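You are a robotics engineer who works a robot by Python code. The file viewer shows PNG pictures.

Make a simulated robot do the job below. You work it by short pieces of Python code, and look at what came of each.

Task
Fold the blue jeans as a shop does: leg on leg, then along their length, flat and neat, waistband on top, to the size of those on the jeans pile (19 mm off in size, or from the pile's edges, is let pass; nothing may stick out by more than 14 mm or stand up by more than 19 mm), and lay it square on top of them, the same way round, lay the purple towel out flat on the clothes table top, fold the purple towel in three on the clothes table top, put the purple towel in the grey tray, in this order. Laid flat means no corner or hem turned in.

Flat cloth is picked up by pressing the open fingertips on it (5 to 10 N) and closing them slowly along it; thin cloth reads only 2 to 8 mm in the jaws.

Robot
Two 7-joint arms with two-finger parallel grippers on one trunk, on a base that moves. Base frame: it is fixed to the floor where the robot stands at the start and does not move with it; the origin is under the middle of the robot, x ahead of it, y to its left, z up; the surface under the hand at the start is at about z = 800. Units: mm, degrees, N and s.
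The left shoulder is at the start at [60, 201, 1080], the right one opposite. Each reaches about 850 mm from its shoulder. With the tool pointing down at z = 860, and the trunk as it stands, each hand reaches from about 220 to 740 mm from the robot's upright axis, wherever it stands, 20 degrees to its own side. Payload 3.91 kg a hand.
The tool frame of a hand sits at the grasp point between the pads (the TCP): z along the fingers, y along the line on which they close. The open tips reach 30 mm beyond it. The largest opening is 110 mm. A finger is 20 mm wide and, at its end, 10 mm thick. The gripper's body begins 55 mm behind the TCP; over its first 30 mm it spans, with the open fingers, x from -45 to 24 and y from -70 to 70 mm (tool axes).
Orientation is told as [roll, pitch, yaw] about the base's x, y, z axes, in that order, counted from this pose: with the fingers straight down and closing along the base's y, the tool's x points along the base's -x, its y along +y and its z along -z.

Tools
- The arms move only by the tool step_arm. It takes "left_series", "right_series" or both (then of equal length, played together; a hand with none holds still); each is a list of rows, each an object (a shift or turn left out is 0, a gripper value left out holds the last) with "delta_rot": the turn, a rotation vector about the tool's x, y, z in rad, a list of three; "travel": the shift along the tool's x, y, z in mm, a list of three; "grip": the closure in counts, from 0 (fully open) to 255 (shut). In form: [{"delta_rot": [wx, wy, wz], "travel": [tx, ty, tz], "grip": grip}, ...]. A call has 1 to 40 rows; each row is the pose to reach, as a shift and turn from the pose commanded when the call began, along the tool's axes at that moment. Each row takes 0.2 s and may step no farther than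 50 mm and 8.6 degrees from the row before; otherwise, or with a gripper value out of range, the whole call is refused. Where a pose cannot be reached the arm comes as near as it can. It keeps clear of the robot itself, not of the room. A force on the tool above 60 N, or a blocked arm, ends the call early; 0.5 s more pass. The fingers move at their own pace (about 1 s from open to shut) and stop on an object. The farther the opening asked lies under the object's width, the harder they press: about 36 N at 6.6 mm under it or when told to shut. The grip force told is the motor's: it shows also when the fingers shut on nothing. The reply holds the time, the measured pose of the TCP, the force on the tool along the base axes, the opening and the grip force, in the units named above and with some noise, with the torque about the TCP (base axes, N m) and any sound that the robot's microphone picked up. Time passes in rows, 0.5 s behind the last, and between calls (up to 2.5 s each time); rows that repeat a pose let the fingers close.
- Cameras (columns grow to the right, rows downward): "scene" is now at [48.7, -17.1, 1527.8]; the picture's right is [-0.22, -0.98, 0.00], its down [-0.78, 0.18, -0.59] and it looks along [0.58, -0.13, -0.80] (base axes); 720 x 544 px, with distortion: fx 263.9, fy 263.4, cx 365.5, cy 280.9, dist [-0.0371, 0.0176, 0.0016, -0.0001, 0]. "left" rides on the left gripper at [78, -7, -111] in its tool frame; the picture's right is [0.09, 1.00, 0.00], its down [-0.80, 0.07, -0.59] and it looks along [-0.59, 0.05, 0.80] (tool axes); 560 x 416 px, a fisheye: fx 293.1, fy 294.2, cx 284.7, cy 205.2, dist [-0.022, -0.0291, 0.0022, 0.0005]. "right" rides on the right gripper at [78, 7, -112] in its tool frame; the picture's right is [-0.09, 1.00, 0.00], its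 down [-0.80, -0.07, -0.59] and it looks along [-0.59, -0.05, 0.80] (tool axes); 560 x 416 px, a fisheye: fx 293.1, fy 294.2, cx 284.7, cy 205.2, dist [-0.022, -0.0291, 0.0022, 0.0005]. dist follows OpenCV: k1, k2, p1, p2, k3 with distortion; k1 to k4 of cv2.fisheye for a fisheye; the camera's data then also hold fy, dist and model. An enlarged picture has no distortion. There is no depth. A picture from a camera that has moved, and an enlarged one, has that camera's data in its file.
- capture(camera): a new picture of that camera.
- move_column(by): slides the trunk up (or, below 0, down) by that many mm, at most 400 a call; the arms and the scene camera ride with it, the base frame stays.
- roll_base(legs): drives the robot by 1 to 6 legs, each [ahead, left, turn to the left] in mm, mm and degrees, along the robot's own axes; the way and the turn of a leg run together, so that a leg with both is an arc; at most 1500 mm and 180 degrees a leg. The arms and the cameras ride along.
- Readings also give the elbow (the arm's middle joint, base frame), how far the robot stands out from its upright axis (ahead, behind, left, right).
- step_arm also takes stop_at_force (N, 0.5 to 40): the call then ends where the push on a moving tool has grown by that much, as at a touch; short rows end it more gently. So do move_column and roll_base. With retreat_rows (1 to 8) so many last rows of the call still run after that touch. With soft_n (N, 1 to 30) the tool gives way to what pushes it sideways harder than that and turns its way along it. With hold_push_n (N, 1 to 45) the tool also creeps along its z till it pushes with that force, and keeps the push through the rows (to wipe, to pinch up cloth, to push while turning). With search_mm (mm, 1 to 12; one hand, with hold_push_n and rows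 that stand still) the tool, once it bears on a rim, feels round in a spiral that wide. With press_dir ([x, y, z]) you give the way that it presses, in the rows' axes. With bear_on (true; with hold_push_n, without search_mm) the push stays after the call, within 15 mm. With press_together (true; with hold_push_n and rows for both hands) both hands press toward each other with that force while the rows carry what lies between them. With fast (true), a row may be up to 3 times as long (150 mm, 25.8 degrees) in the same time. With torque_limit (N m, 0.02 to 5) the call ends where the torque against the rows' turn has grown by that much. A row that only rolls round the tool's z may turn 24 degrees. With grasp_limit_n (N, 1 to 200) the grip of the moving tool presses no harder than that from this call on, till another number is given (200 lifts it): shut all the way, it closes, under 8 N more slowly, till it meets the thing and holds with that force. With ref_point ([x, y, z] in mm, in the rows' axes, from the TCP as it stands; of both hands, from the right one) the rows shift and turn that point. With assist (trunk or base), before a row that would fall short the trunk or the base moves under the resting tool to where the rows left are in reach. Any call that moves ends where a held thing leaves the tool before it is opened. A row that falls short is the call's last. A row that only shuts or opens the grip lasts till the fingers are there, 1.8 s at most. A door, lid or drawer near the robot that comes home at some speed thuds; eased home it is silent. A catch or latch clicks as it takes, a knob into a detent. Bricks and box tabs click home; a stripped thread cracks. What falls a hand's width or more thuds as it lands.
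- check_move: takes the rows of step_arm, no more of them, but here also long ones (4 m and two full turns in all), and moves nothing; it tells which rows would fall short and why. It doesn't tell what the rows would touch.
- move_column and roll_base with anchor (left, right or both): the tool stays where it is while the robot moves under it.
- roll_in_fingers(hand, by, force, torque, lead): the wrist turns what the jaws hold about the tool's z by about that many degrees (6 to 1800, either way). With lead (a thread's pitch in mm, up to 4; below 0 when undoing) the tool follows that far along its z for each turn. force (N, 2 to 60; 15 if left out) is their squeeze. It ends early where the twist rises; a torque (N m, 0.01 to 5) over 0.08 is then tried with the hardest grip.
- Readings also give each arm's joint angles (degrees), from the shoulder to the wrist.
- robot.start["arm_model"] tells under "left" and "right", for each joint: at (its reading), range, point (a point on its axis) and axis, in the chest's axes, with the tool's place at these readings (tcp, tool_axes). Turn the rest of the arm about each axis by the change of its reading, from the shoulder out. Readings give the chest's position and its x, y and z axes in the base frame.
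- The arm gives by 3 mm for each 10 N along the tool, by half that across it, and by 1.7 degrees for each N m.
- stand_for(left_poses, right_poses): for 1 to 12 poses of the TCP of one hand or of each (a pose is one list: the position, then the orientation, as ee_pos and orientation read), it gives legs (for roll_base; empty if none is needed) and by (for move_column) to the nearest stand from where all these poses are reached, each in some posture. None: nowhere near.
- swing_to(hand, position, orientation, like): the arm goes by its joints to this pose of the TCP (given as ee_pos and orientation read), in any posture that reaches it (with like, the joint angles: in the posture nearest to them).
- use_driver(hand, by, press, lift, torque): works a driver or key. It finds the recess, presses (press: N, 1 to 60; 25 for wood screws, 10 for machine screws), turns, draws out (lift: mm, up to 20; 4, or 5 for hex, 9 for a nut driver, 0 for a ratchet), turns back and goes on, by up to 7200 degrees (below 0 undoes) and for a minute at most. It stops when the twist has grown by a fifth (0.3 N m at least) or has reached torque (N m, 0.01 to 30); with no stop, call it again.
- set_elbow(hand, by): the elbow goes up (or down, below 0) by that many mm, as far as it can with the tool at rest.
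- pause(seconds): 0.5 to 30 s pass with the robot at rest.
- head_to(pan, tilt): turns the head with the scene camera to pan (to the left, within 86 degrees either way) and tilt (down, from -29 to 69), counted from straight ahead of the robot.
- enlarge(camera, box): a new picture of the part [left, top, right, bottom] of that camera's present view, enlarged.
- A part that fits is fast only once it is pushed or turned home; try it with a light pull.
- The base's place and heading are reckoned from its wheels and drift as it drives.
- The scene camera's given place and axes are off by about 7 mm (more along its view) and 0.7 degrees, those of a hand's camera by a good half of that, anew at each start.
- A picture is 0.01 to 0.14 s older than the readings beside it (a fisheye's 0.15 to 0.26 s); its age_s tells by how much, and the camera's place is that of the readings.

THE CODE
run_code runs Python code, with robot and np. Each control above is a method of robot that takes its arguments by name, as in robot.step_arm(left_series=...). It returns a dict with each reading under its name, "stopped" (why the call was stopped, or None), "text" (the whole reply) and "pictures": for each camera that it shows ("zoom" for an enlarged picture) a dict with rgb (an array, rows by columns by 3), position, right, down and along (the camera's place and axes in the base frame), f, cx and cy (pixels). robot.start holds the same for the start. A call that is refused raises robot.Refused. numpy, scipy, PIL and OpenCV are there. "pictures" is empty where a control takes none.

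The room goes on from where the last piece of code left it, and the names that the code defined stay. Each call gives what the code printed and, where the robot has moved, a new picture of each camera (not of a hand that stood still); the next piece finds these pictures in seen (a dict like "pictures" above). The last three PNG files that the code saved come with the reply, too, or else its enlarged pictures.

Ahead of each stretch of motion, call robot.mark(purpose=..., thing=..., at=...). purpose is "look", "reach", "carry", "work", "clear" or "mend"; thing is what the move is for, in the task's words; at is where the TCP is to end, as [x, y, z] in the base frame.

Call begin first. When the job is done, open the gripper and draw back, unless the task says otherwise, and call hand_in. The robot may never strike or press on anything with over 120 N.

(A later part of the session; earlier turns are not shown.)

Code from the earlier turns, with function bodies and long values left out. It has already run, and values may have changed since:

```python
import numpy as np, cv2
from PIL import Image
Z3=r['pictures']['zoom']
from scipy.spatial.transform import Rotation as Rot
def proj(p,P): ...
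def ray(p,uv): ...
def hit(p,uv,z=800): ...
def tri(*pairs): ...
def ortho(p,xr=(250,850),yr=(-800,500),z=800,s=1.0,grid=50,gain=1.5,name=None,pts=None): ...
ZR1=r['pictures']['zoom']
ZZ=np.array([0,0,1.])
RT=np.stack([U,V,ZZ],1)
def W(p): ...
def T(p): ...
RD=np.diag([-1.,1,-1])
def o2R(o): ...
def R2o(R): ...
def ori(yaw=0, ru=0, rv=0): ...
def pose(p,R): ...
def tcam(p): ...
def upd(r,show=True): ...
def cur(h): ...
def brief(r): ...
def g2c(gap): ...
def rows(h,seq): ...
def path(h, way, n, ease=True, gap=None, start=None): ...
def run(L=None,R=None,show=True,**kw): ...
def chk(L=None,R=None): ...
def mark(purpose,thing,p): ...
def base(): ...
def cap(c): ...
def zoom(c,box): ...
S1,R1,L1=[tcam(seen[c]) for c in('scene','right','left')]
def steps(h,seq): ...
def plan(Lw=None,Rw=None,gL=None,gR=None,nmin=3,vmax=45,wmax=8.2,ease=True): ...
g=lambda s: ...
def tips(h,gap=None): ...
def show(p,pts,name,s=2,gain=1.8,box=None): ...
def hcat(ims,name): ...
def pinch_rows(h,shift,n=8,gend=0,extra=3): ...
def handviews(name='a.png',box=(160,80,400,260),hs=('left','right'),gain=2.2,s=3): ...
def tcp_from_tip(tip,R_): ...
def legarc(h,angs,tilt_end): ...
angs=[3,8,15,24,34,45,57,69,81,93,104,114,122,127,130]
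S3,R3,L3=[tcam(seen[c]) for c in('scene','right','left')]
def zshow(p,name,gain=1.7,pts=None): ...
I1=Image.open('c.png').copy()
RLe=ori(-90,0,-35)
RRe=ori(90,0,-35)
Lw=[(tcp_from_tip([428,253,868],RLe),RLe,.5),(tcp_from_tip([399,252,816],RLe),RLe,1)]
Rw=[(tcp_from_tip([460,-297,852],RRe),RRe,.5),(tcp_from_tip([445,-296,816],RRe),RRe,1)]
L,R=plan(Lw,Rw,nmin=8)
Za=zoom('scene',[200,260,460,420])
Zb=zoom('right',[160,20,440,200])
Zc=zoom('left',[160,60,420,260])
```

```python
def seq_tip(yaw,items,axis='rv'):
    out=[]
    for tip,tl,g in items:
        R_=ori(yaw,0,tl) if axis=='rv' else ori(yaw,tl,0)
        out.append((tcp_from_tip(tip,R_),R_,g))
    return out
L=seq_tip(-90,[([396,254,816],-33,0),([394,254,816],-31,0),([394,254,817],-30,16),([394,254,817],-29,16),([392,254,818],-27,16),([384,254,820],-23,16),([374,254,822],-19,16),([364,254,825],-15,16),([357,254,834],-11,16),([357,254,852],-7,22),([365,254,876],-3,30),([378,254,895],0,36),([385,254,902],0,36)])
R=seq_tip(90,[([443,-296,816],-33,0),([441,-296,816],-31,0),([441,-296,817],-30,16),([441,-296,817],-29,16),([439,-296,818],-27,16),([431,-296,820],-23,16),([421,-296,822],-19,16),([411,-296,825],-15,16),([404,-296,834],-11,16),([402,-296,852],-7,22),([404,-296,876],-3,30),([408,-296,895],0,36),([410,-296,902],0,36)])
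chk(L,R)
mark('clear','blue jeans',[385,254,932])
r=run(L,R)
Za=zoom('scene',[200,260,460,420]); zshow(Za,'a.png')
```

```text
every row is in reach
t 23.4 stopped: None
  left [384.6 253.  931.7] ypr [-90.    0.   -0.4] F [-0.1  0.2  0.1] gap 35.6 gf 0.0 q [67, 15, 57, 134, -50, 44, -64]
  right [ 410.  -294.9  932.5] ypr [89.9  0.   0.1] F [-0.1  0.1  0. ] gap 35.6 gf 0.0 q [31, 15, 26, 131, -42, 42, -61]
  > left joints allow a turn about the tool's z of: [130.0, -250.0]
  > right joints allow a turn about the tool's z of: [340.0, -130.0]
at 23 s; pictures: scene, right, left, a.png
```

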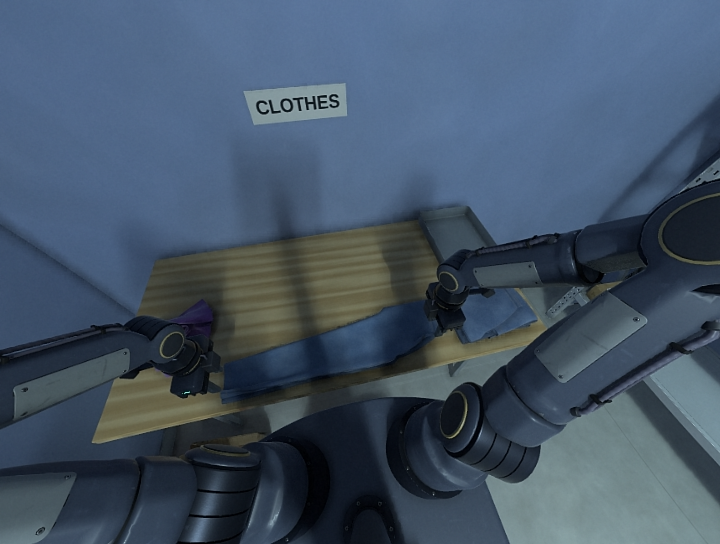

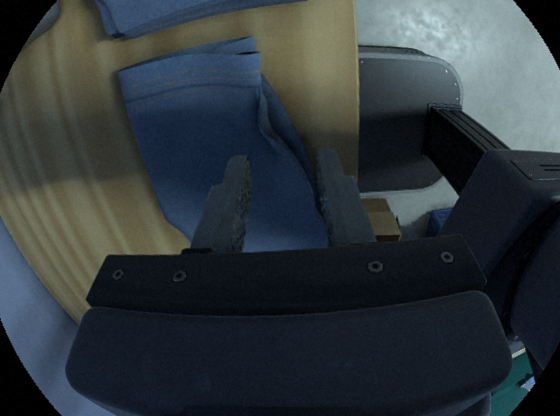

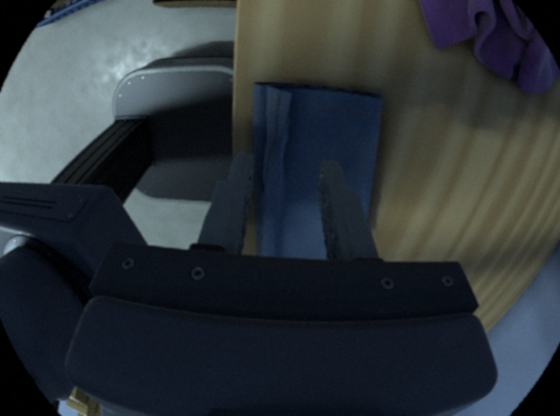

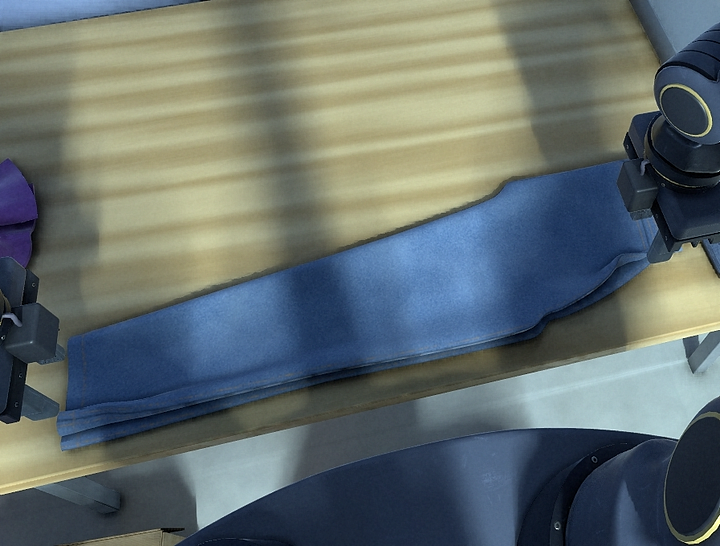

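```python
S4,R4,L4=[tcam(seen[c]) for c in('scene','right','left')]
ortho(Za,xr=(320,600),yr=(-400,320),z=806,s=2,name='a.png',grid=20,gain=1.7)
Zb=zoom('right',[90,10,350,230]); Zc=zoom('left',[220,60,420,230])
hcat([zshow(Zb,None,2),zshow(Zc,None,2)],'b.png')
ortho(L4,xr=(320,600),yr=(130,330),z=806,s=2.5,name='c.png',grid=20,gain=2); I1=Image.open('c.png').copy()
ortho(R4,xr=(320,600),yr=(-440,-160),z=806,s=2.5,name='c.png',grid=20,gain=2); hcat([I1,Image.open('c.png').copy()],'c.png')
```

```text
at 23 s; pictures: a.png, b.png, c.png
```

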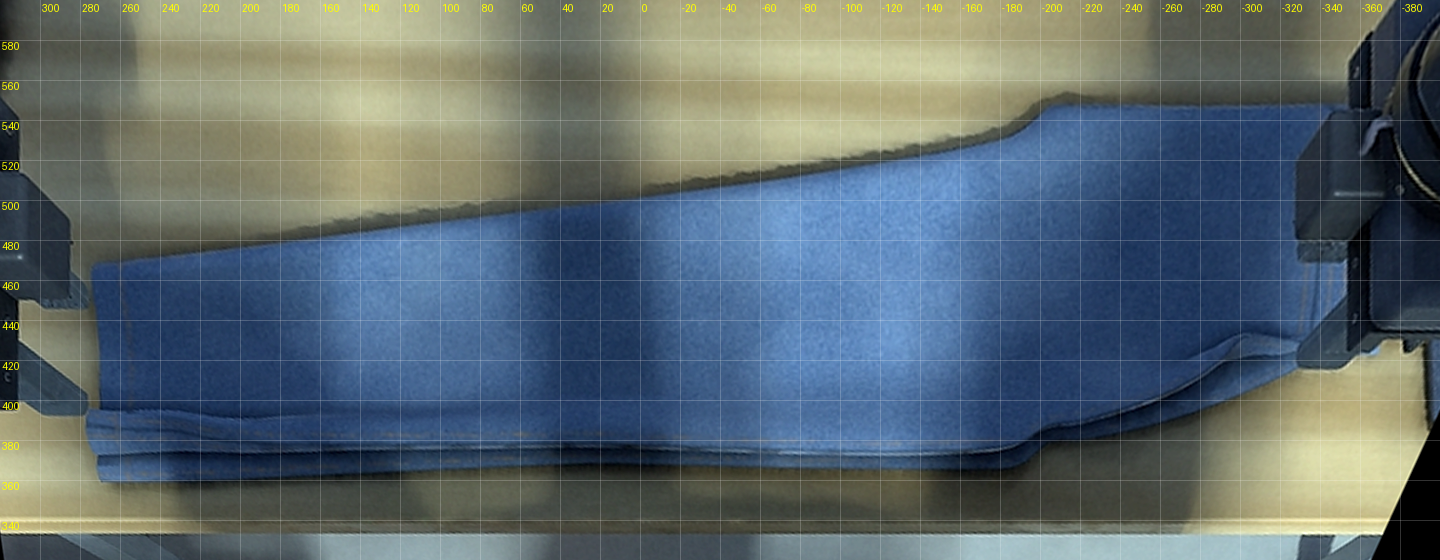

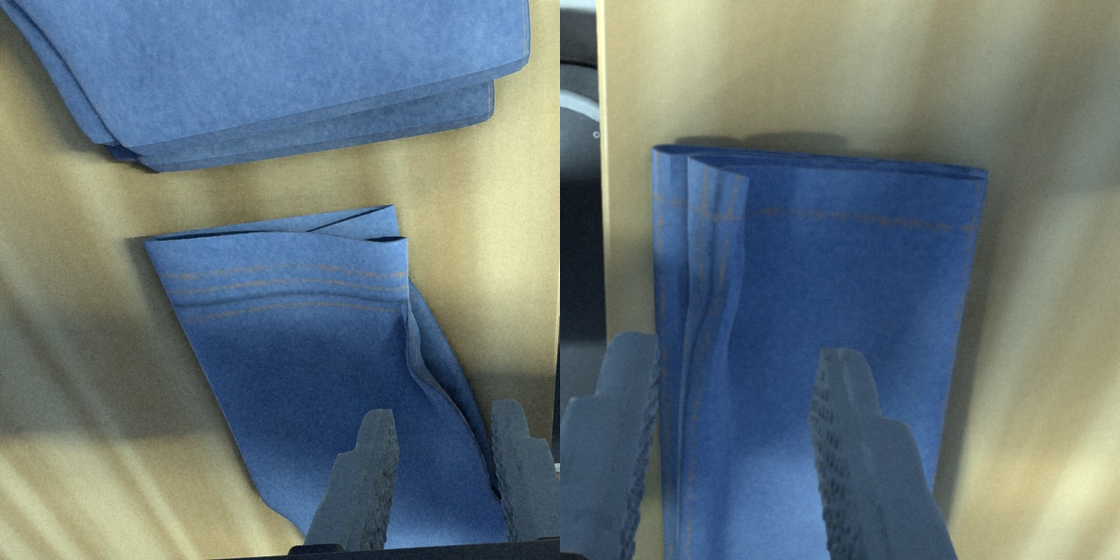

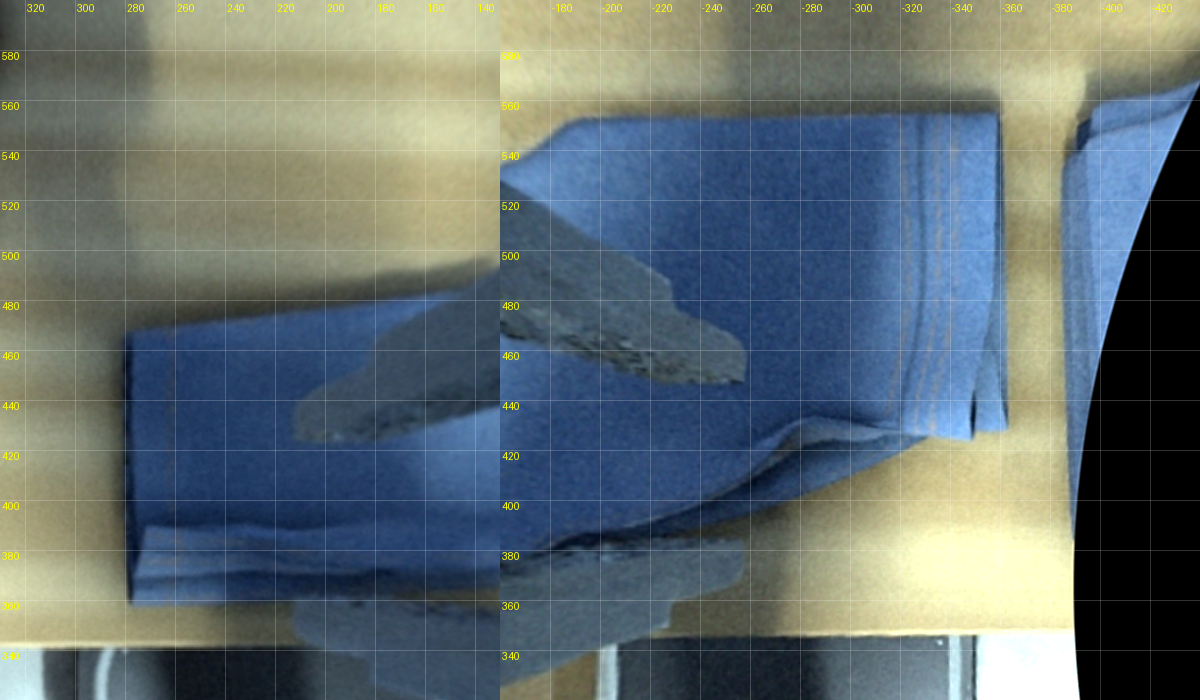

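```python
Zp=zoom('right',[60,0,330,60]); Zs=zoom('scene',[430,262,550,352])
zshow(Zp,'a.png',2); zshow(Zs,'b.png',1.8); show(R1,None,'c.png',6,2,[20,45,180,200])
print(R1['position'],R4['position'],Zs['position'])
```

```text
[ 369.3696522  -162.73189617 1218.9       ] [ 402.89252209 -373.00523541 1043.8       ] [ 140.68870648  -56.7315421  1527.8       ]
at 23 s; pictures: a.png, b.png, c.png
```

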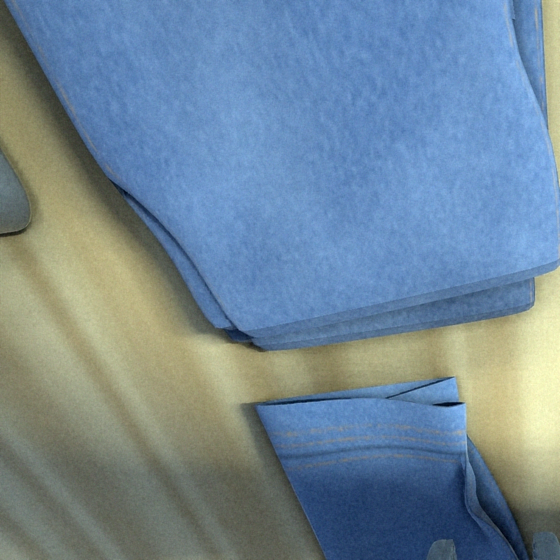

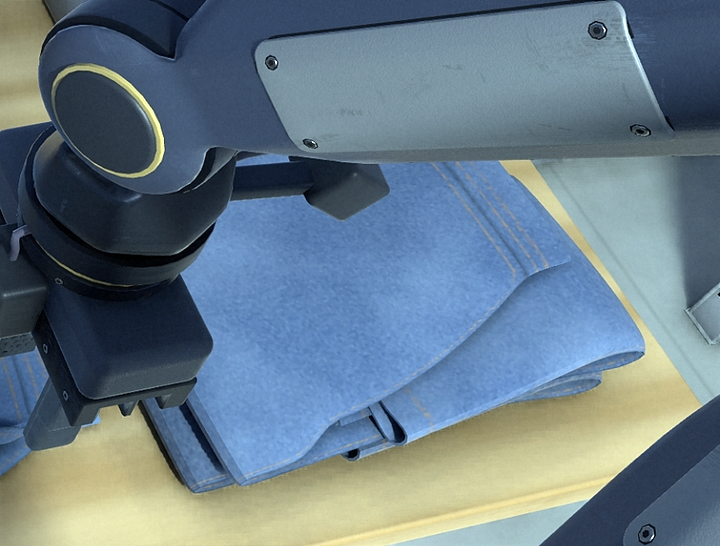

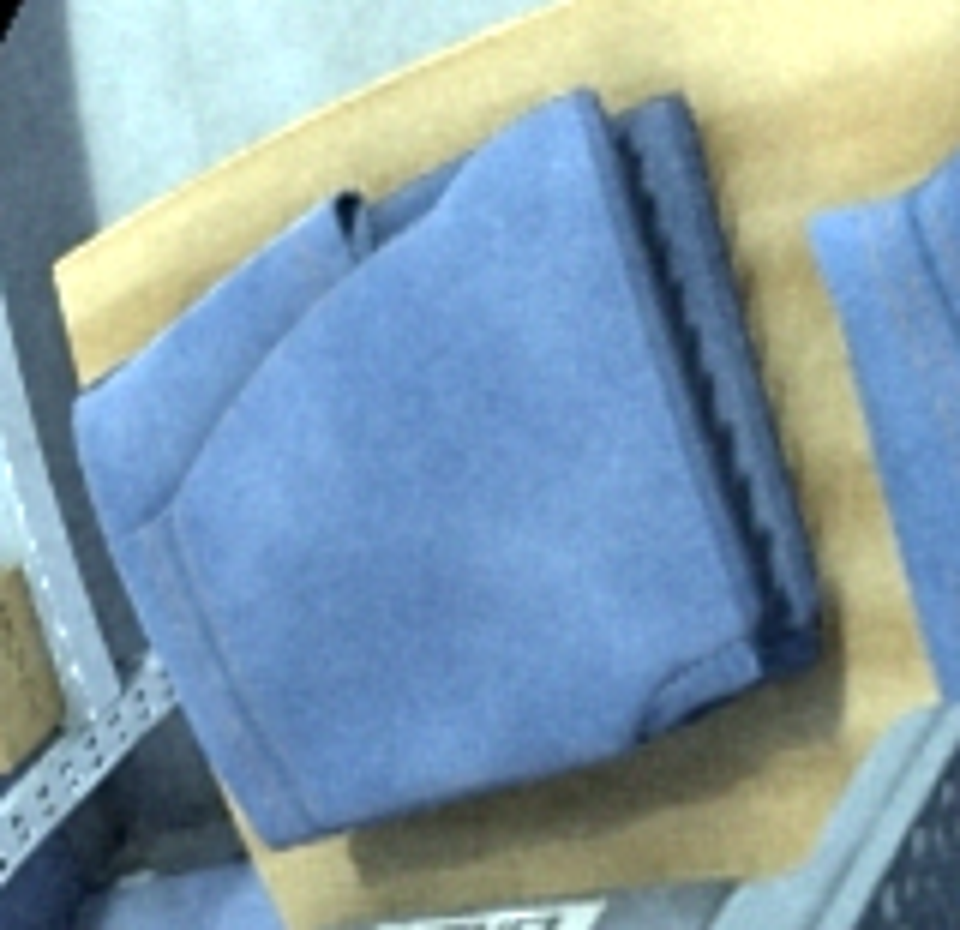

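```python
def r1(u,v): return (20+u/6-.5,45+v/6-.5)
Z3t=tcam(Z3); ZR1t=tcam(ZR1)
print('top near-left',tri((R1,r1(580,90)),(Zb,(524,52))),tri((Z3t,(233,450)),(Zb,(524,52))))
print('crotch',tri((R1,r1(665,690)),(Zp,(130,198))),tri((Z3t,(190,163)),(Zp,(125,193))))
print('far-left',tri((R1,r1(745,640)),(Zp,(243,333))),tri((Z3t,(124,203)),(Zp,(243,333))))
print('hip notch',tri((R1,r1(440,205)),(Zp,(522,70))),tri((Z3t,(332,412)),(Zp,(522,70))))
print('lower near-left',tri((R1,r1(680,95)),(Zp,(534,308))),tri((Z3t,(180,460)),(Zp,(534,308))))
ims=[]
for p in (R1,Z3t,Zp):
    ortho(p,xr=(350,590),yr=(-670,-370),z=842,s=1.7,name='a.png',grid=20,gain=1.8); ims.append(Image.open('a.png').copy())
hcat(ims,'a.png')
```

```text
top near-left (array([ 372.7, -403.8,  837. ]), array([0.8, 0.8])) (array([ 369.7, -407.1,  835.8]), array([3.5, 3.5]))
crotch (array([ 543.4, -433.7,  834. ]), array([5.2, 5.2])) (array([ 520.7, -426.5,  870.6]), array([3., 3.]))
far-left (array([ 521.3, -390.4,  845.8]), array([1.9, 1.9])) (array([ 505.6, -389.1,  860.1]), array([4.5, 4.5]))
hip notch (array([ 387.8, -448. ,  846.5]), array([1.1, 1.1])) (array([ 383.9, -455.4,  843.5]), array([6., 6.]))
lower near-left (array([ 382.4, -388.4,  814.8]), array([1.6, 1.6])) (array([ 377.7, -392.4,  811.1]), array([4.3, 4.3]))
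at 23 s; pictures: a.png
```

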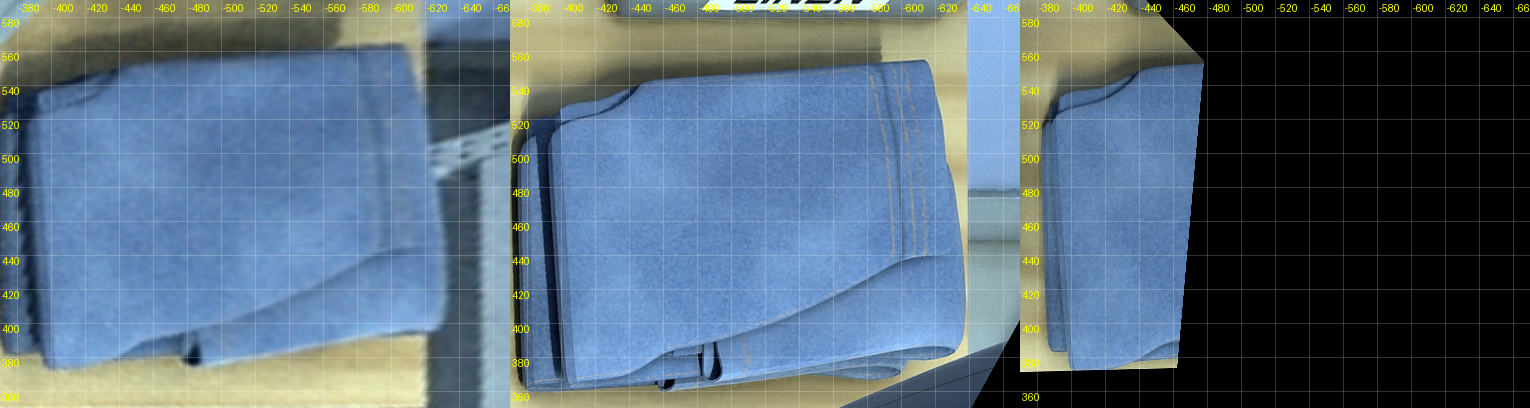

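```python
pR=np.array([445,104,872.])
L,R=plan([(np.array([430,400,1020.]),ori(-90))],[(pR+[-5,-70,45],ori(15),.8),(pR,ori(0),1)],None,lambda s:36+26*min(1,s*1.5))
chk(L,R)
mark('reach','blue jeans, both legs at the fold line',pR-[0,0,36])
r=run(L,R)
R5=tcam(seen['right'])
ortho(R5,xr=(330,560),yr=(-60,320),z=808,s=3,name='a.png',grid=20,gain=2,pts=tips('right'))
```

```text
every row is in reach
t 28.5 stopped: None
  left [ 430.2  401.9 1019.3] ypr [-90.   -0.1   0. ] F [-0.5 -0.3  0.1] gap 35.6 gf 0.0 q [85, 12, 60, 106, -32, 63, -103]
  right [445.  103.1 872.1] ypr [ 0.2 -0.2  0.1] F [-0.1 -0.   0.1] gap 62.7 gf 0.0 q [-39, 62, 13, 92, -35, 47, 75]
  > left joints allow a turn about the tool's z of: [100.0, -280.0]
  > right joints allow a turn about the tool's z of: [160.0, -270.0]
at 29 s; pictures: scene, right, left, a.png
```

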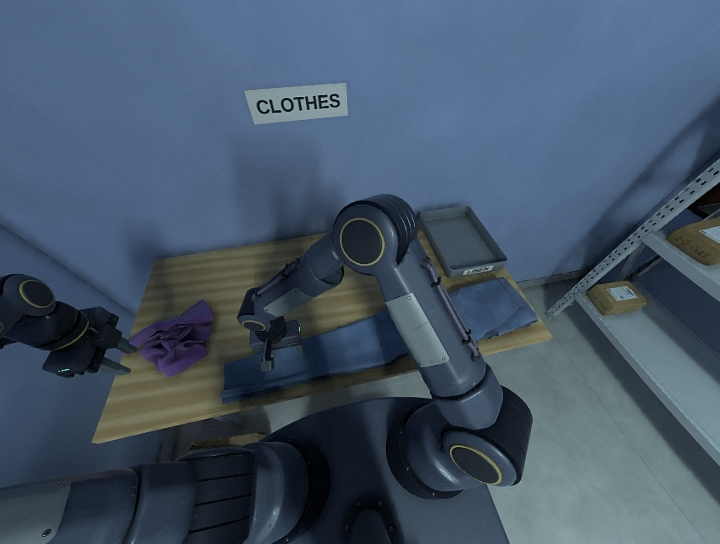

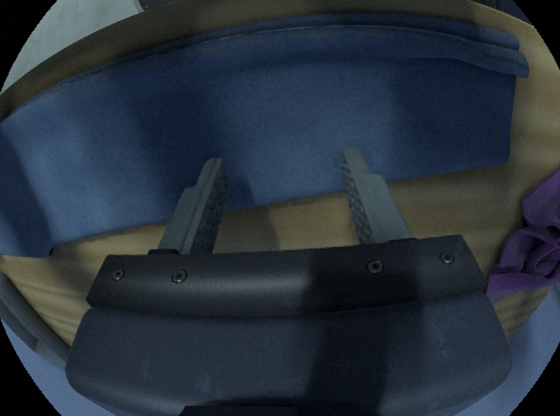

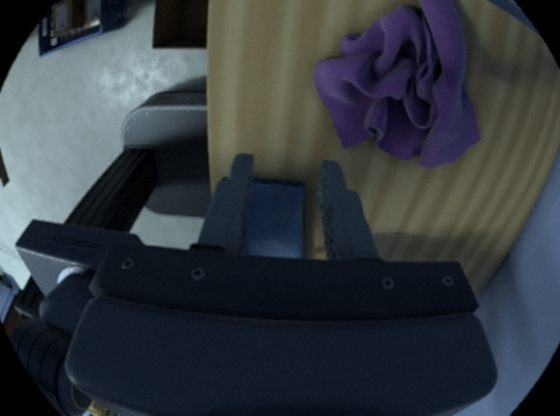

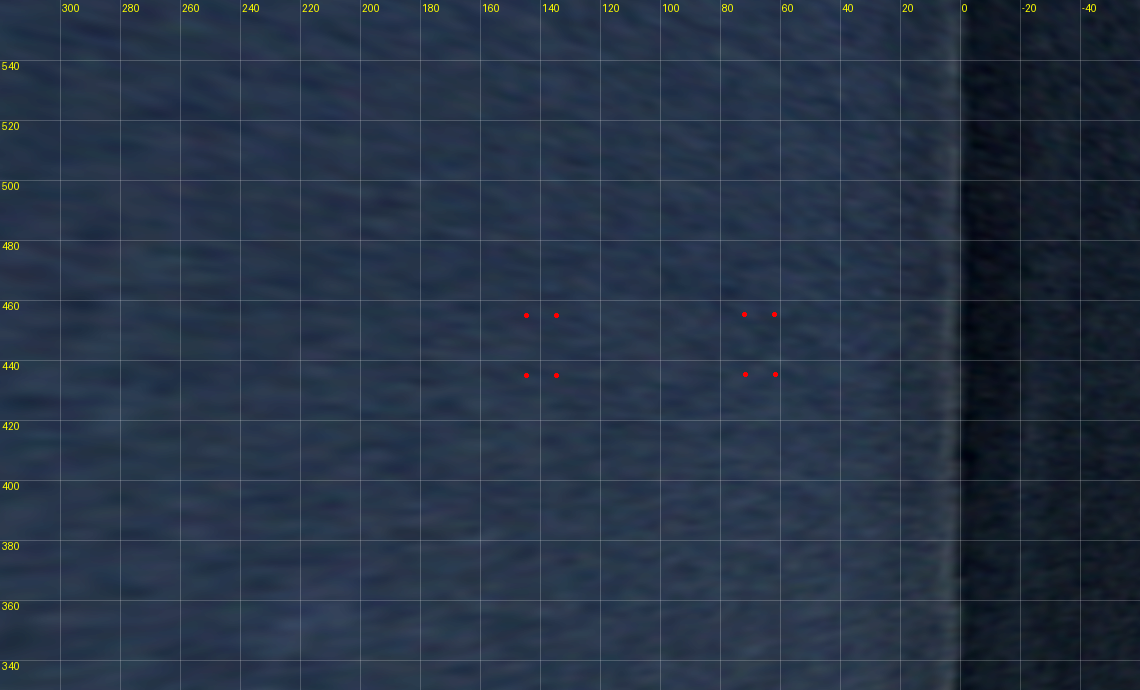

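```python
pR=np.array([445,104,846.])
_,R=plan(None,[(pR,ori(0))],nmin=4); run(None,R,show=False)
r=run(None,[(pR,ori(0),None)]*6,hold_push_n=8)
r=run(None,pinch_rows('right',[0,-26,0],n=12),hold_push_n=8)
Zb=zoom('right',[130,0,450,240]); zshow(Zb,'a.png',2)
```

```text
t 31.0 stopped: None
  left [ 430.1  401.9 1019.2] ypr [-90.   0.   0.] F [-0.5 -0.3  0.2] gap 35.6 gf 0.0 q [85, 12, 60, 106, -32, 63, -103]
  right [444.5 103.9 835.3] ypr [0.2 0.2 0.1] F [ 0.3 -0.5  7.1] gap 62.7 gf 0.1 q [-39, 67, 11, 92, -37, 42, 76]
  > right joints allow a turn about the tool's z of: [160.0, -270.0]
t 34.2 stopped: None
  left [ 430.1  401.9 1019.4] ypr [-90.   -0.1   0. ] F [-0.3 -0.5  0.1] gap 35.6 gf 0.1 q [85, 12, 60, 106, -32, 63, -103]
  right [444.8  79.2 836. ] ypr [ 0.4  0.4 -0.1] F [0.2 3.  8.5] gap 8.4 gf 24.4 q [-37, 64, 10, 97, -38, 40, 76]
  > right joints allow a turn about the tool's z of: [170.0, -270.0]
at 34 s; pictures: scene, right, a.png
```

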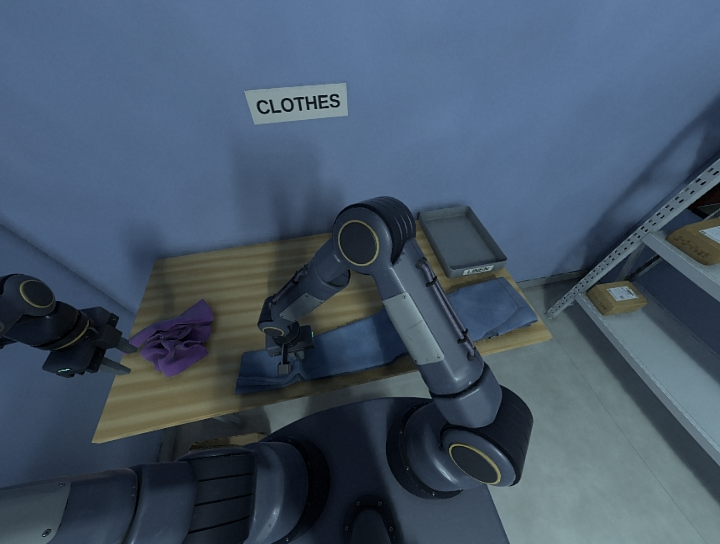

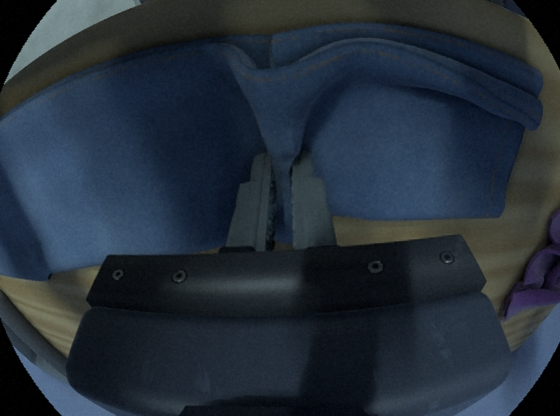

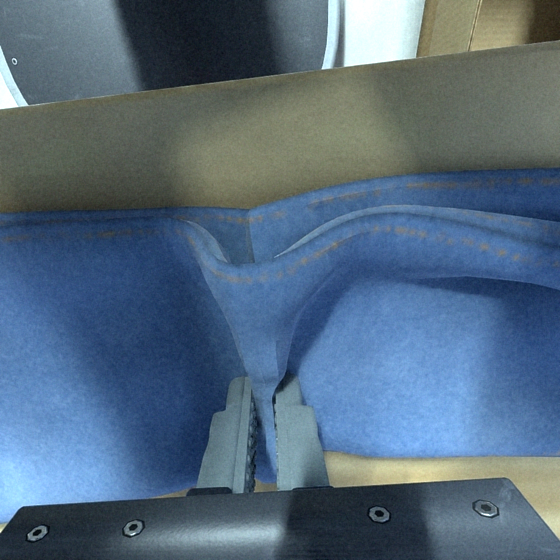

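```python
Za=zoom('scene',[220,320,340,410]); I0=zshow(Za,None)
mark('carry','blue jeans',[445,60,1290])
_,R=plan(None,[(np.array([445,76,915.]),ori(0))],nmin=6)
r=run(None,R+[R[-1]]*2)
Za=zoom('scene',[220,310,350,410]); hcat([I0,zshow(Za,None)],'a.png')
Zb=zoom('right',[130,0,450,240]); zshow(Zb,'b.png',2)
```

```text
t 35.9 stopped: None
  left [ 430.3  401.9 1019.4] ypr [-90.   -0.1   0. ] F [-0.3 -0.4  0.2] gap 35.6 gf 0.1 q [85, 12, 60, 106, -32, 63, -103]
  right [444.6  74.3 911.9] ypr [-0.1 -0.4  0.1] F [-0.  -0.5 -1. ] gap 8.1 gf 24.0 q [-37, 55, 13, 97, -33, 50, 72]
  > right joints allow a turn about the tool's z of: [170.0, -270.0]
at 36 s; pictures: scene, right, a.png, b.png
```

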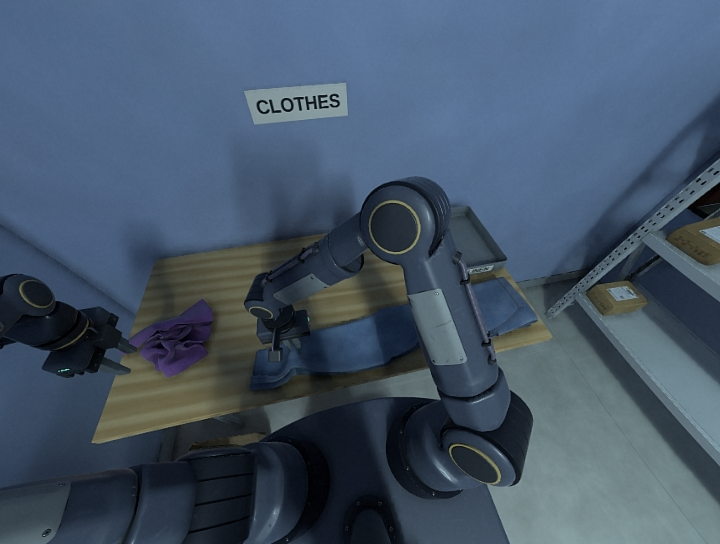

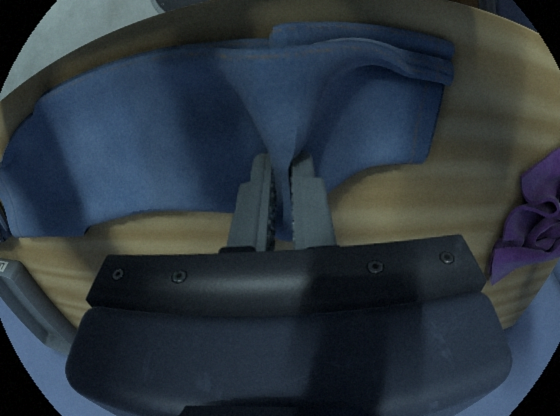

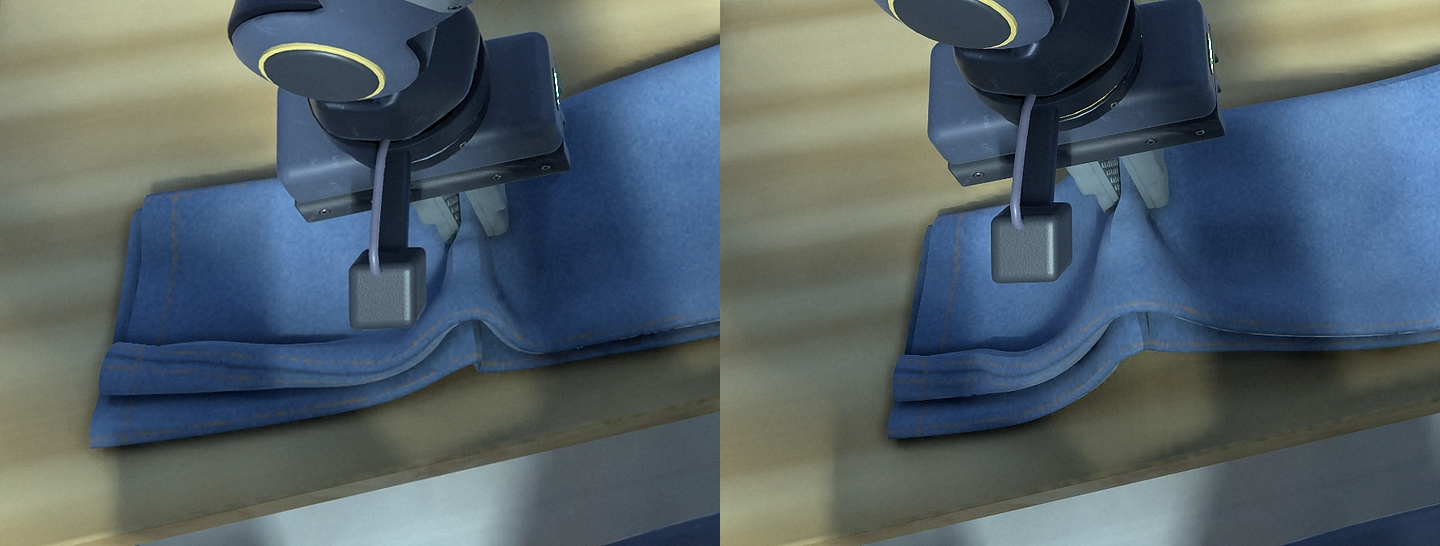

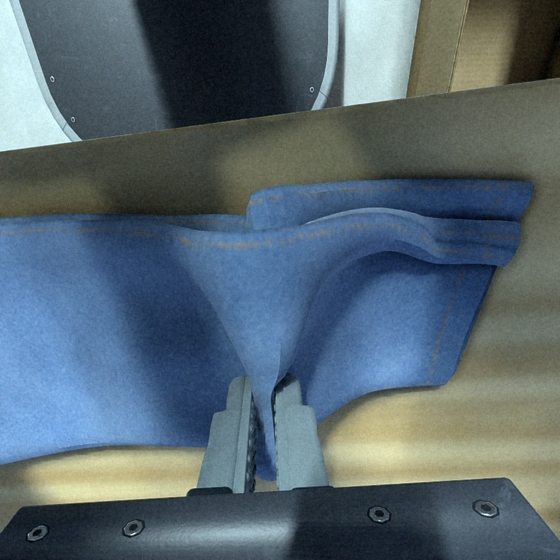

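```python
Re=ori(0,12,0); print('z axis',T(Re[:,2]).round(2))
_,R=plan(None,[(tcp_from_tip([445,35,1080],ori(0,6,0)),ori(0,6,0),.5),(tcp_from_tip([445,15,1258],Re),Re,1)],nmin=22)
chk(None,R)
r=run(None,R+[R[-1]]*3)
```

```text
z axis [-0.    0.21 -0.98]
every row is in reach
t 41.0 stopped: None
  left [ 430.2  401.9 1019.3] ypr [-90.   -0.1   0. ] F [-0.2 -0.2  0. ] gap 35.6 gf 0.1 q [85, 12, 60, 106, -32, 63, -103]
  right [ 446.5    9.  1287.3] ypr [-0.1 11.9  0.3] F [ 0.   0.  -2.4] gap 8.1 gf 23.6 q [-33, 24, 25, 67, -14, 98, 55]
  > right joints allow a turn about the tool's z of: [120.0, -250.0]
at 41 s; pictures: scene, right
```

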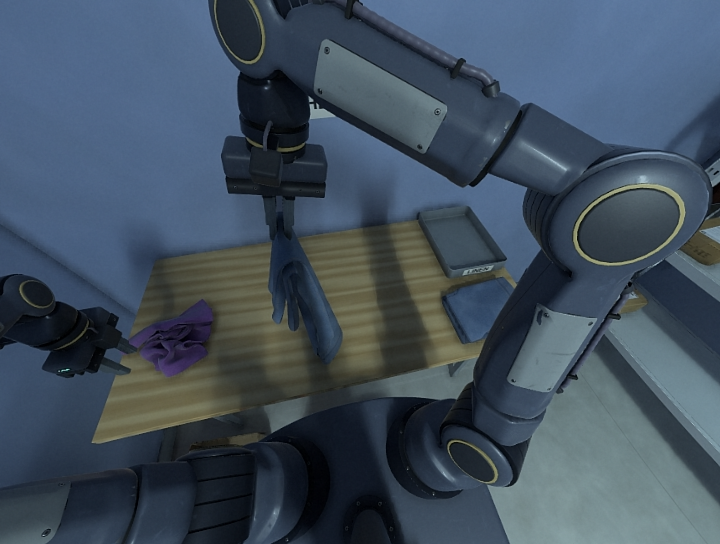

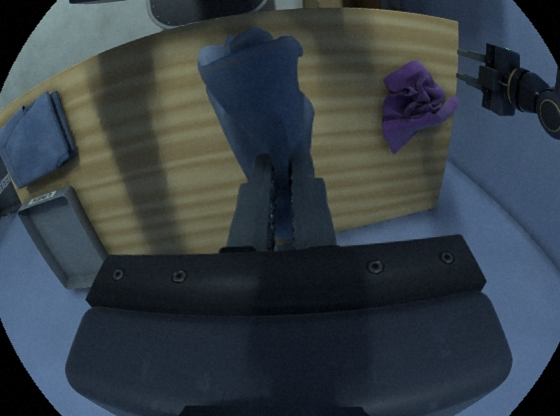

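```python
Za=zoom('scene',[230,200,390,380]); zshow(Za,'a.png',1.9)
Zb=zoom('right',[160,0,360,190]); Lc=cap('left'); hcat([zshow(Zb,None,2),show(Lc,None,None,1.3,2)],'b.png')
```

```text
at 44 s; pictures: a.png, b.png
```

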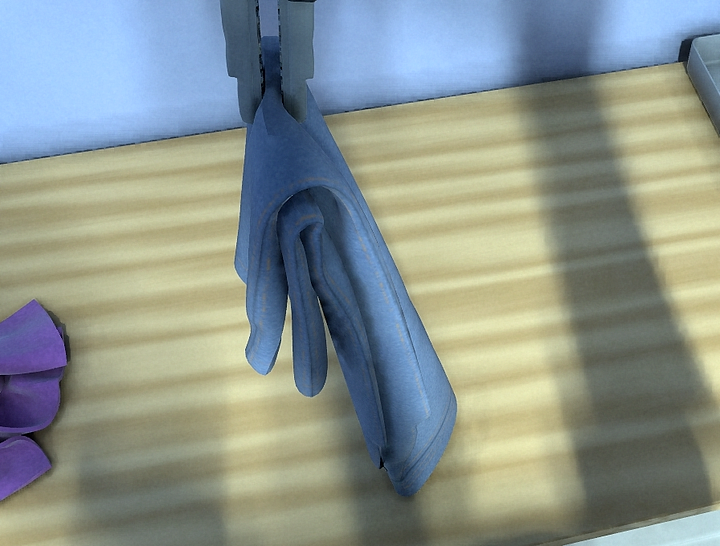

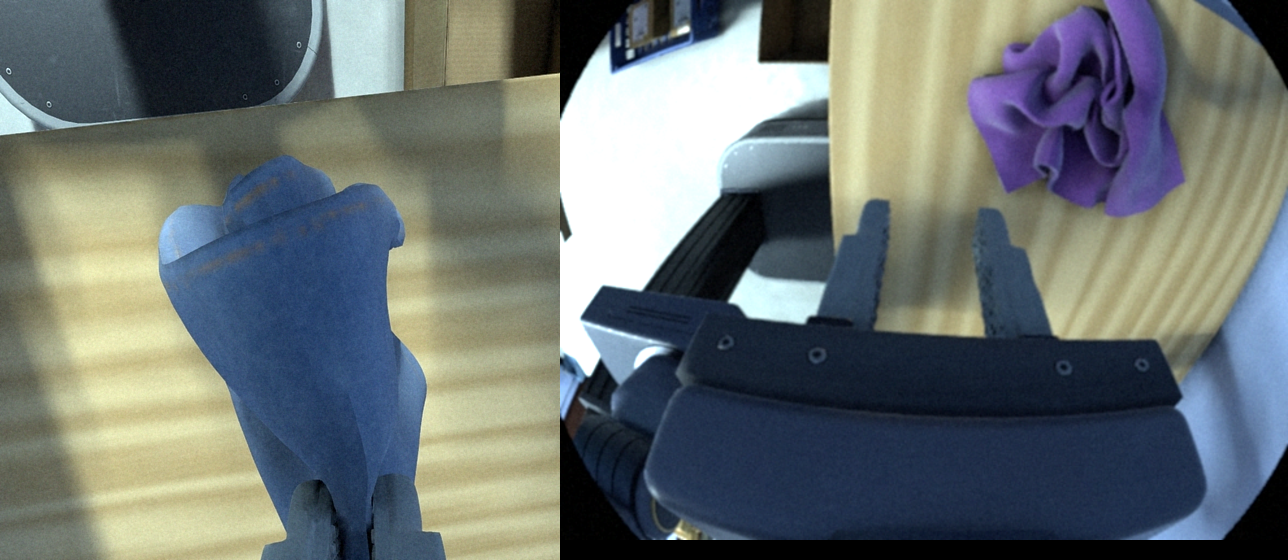

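```python
print(hit(Za,[(405,495),(455,405),(383,468)],812).round(0))
mark('carry','blue jeans',[446,-170,1287])
r=upd(robot.roll_base(legs=[[0,-175,0]])); print(base())
```

```text
[[406.   0. 812.]
 [484. -59. 812.]
 [436.  17. 812.]]
t 46.2 stopped: None
  left [ 432.   230.4 1018.6] ypr [-90.3  -0.1   0. ] F [-0.1 -0.1  0.4] gap 35.6 gf 0.0 q [85, 12, 60, 106, -32, 63, -103]
  right [ 446.2 -162.3 1287. ] ypr [-0.3 11.9  0.2] F [-0.1 -0.  -2.5] gap 8.1 gf 23.5 q [-33, 24, 25, 67, -14, 98, 55]
(array([  91.9, -209.8]), -0.3000000000000007)
at 46 s; pictures: scene, right, left
```

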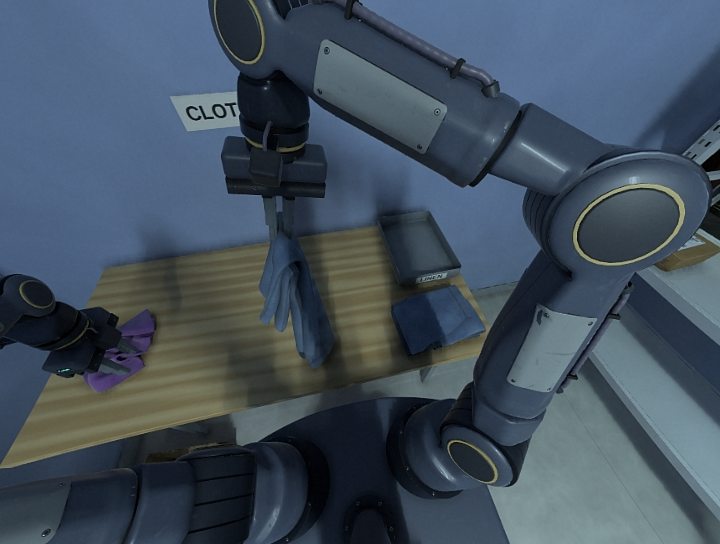

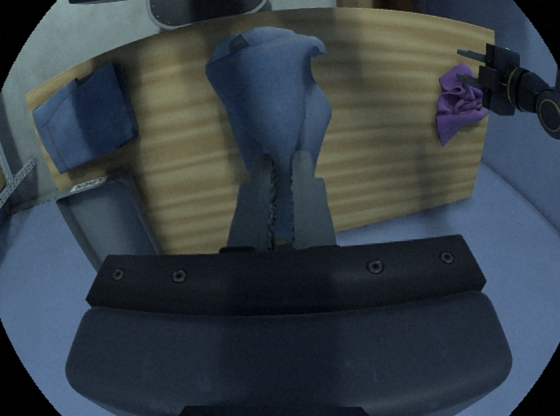

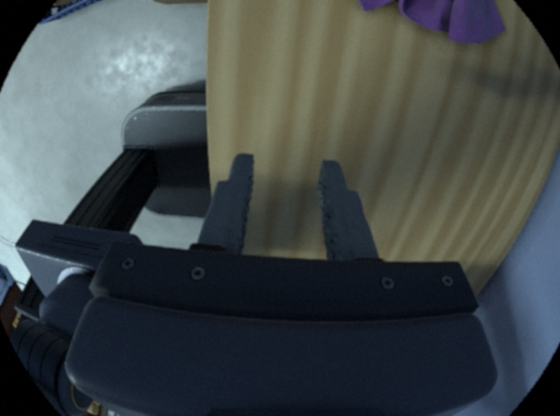

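```python
R6=cap('right'); S6=cap('scene')
Zs=zoom('scene',[380,265,500,365]); Zr=zoom('right',[40,70,140,170])
ims=[]
for p in (R6,Zs):
    ortho(p,xr=(330,600),yr=(-690,-360),z=842,s=2.2,name='a.png',grid=20,gain=1.8); ims.append(Image.open('a.png').copy())
hcat(ims,'a.png')
Za=zoom('scene',[230,200,390,380]); zshow(Za,'b.png',1.9)
ortho(R6,xr=(300,950),yr=(-750,650),z=800,s=1,name='c.png')
```

```text
at 51 s; pictures: a.png, b.png, c.png
```

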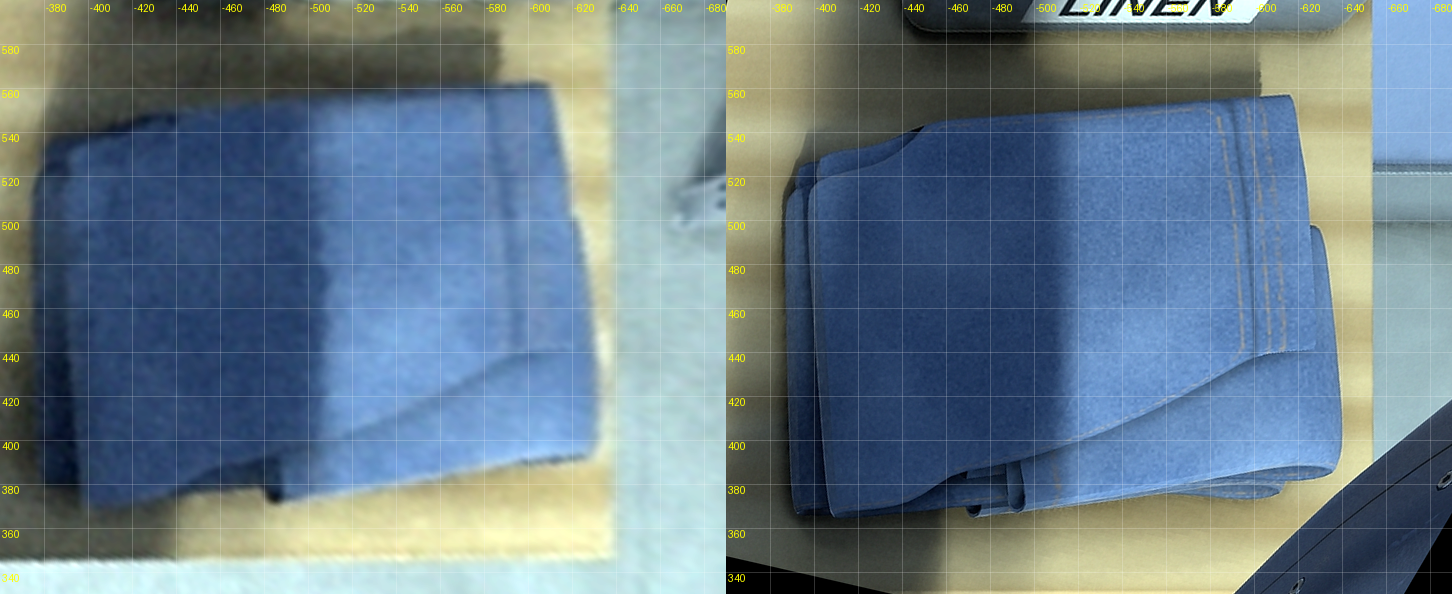

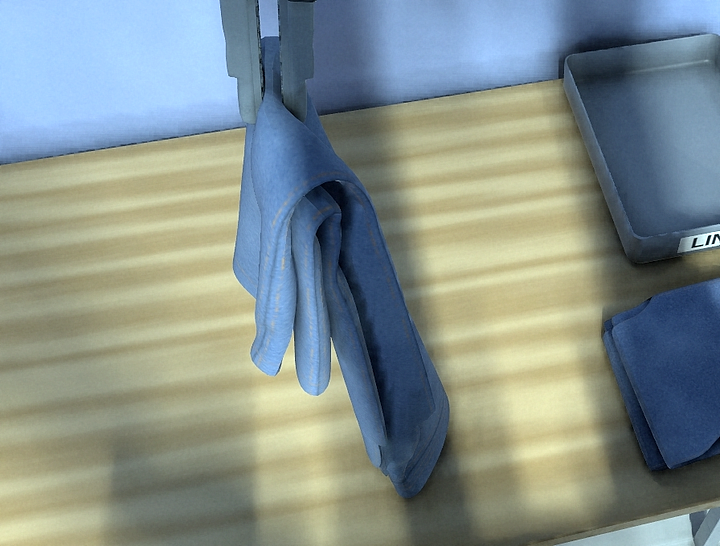

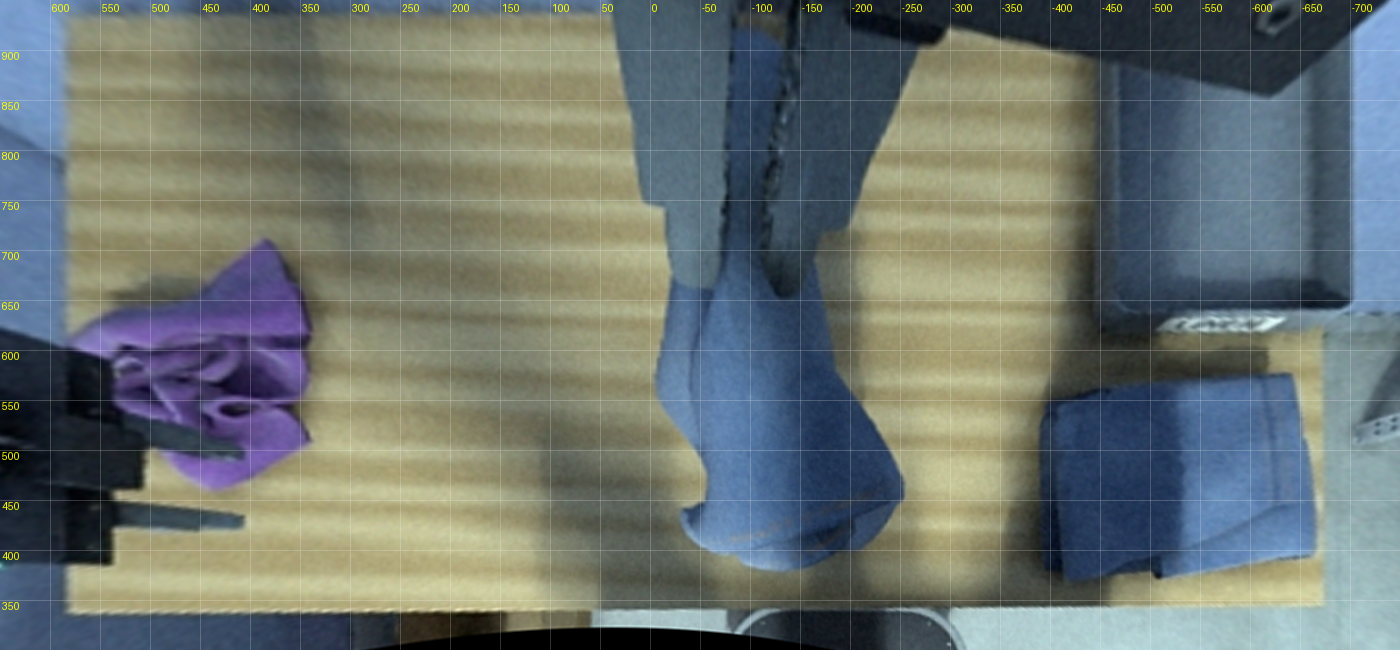

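```python
PA=np.array([np.sin(np.radians(5)),-np.cos(np.radians(5)),0]); PB=np.array([np.cos(np.radians(5)),np.sin(np.radians(5)),0])
def AB(a,b,z): return a*PA+b*PB+z*ZZ
def orp(tilt,yaw=5):  # turned about the pile's cross axis, then yawed
    return RT@Rot.from_euler('xz',[tilt,yaw],degrees=True).as_matrix()@RD
def wp(tip,R_,s=None):
    w=(tcp_from_tip(tip,R_),R_); return w if s is None else w+(s,)
print('shelf',hit(S6,[(493,315),(600,250),(640,262)],0).round(0), hit(S6,[(640,262),(690,240)],900).round(0))
way=[wp(AB(90,406,1258),orp(12),.22),wp(AB(130,406,1228),orp(14),.32),wp(AB(210,406,1160),orp(20),.47),wp(AB(320,406,1070),orp(30),.65),wp(AB(450,406,975),orp(42),.85),wp(AB(530,406,930),orp(50),1)]
R=path('right',way,38); print(steps('right',R))
full=R+path('right',[wp(AB(640,406,858),orp(60))],2,start=R[-1][:2]); chk(None,full)
```

```text
shelf [[  780. -1241.     0.]
 [ 1127. -2397.     0.]
 [  950. -2608.     0.]] [[  473. -1205.   900.]
 [  519. -1451.   900.]]
[np.float64(36.67690540093208), np.float64(2.480723296013281)]
every row is in reach
at 54 s; pictures: scene
```

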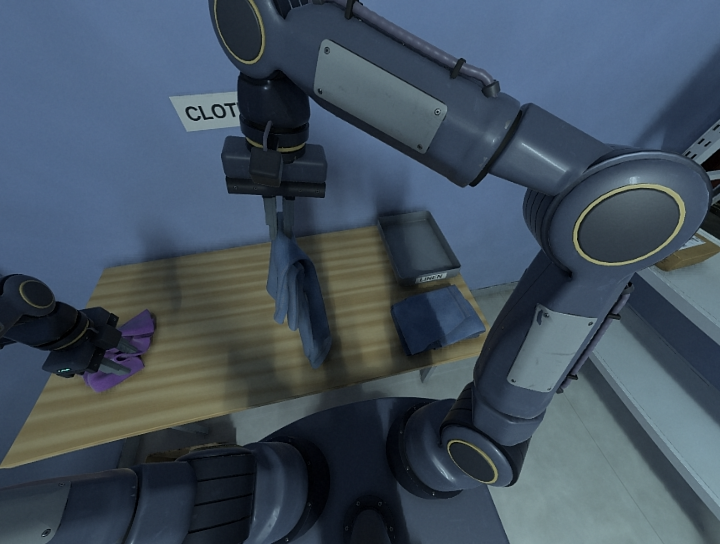

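```python
mark('carry','blue jeans',tcp_from_tip(AB(640,406,858),orp(60)))
way=[wp(AB(90,406,1258),orp(12),.33),wp(AB(130,406,1232),orp(14),.5),wp(AB(210,406,1165),orp(20),.75),wp(AB(310,406,1085),orp(29),1)]
R=path('right',way,26)
r=run(None,R)
Za=zoom('scene',[230,240,450,410]); zshow(Za,'b.png',1.9)
```

```text
t 59.9 stopped: None
  left [ 432.1  228.5 1019.5] ypr [-90.3   0.    0. ] F [-0.4 -0.3  0.3] gap 35.6 gf 0.0 q [85, 12, 60, 106, -32, 63, -103]
  right [ 432.2 -289.2 1110.9] ypr [ 5.6 28.8  2.8] F [-0.   0.1 -1.6] gap 8.1 gf 23.0 q [-3, 5, 16, 113, 9, 62, 10]
  > right joints allow a turn about the tool's z of: [160.0, -180.0]
at 60 s; pictures: scene, right, b.png
```

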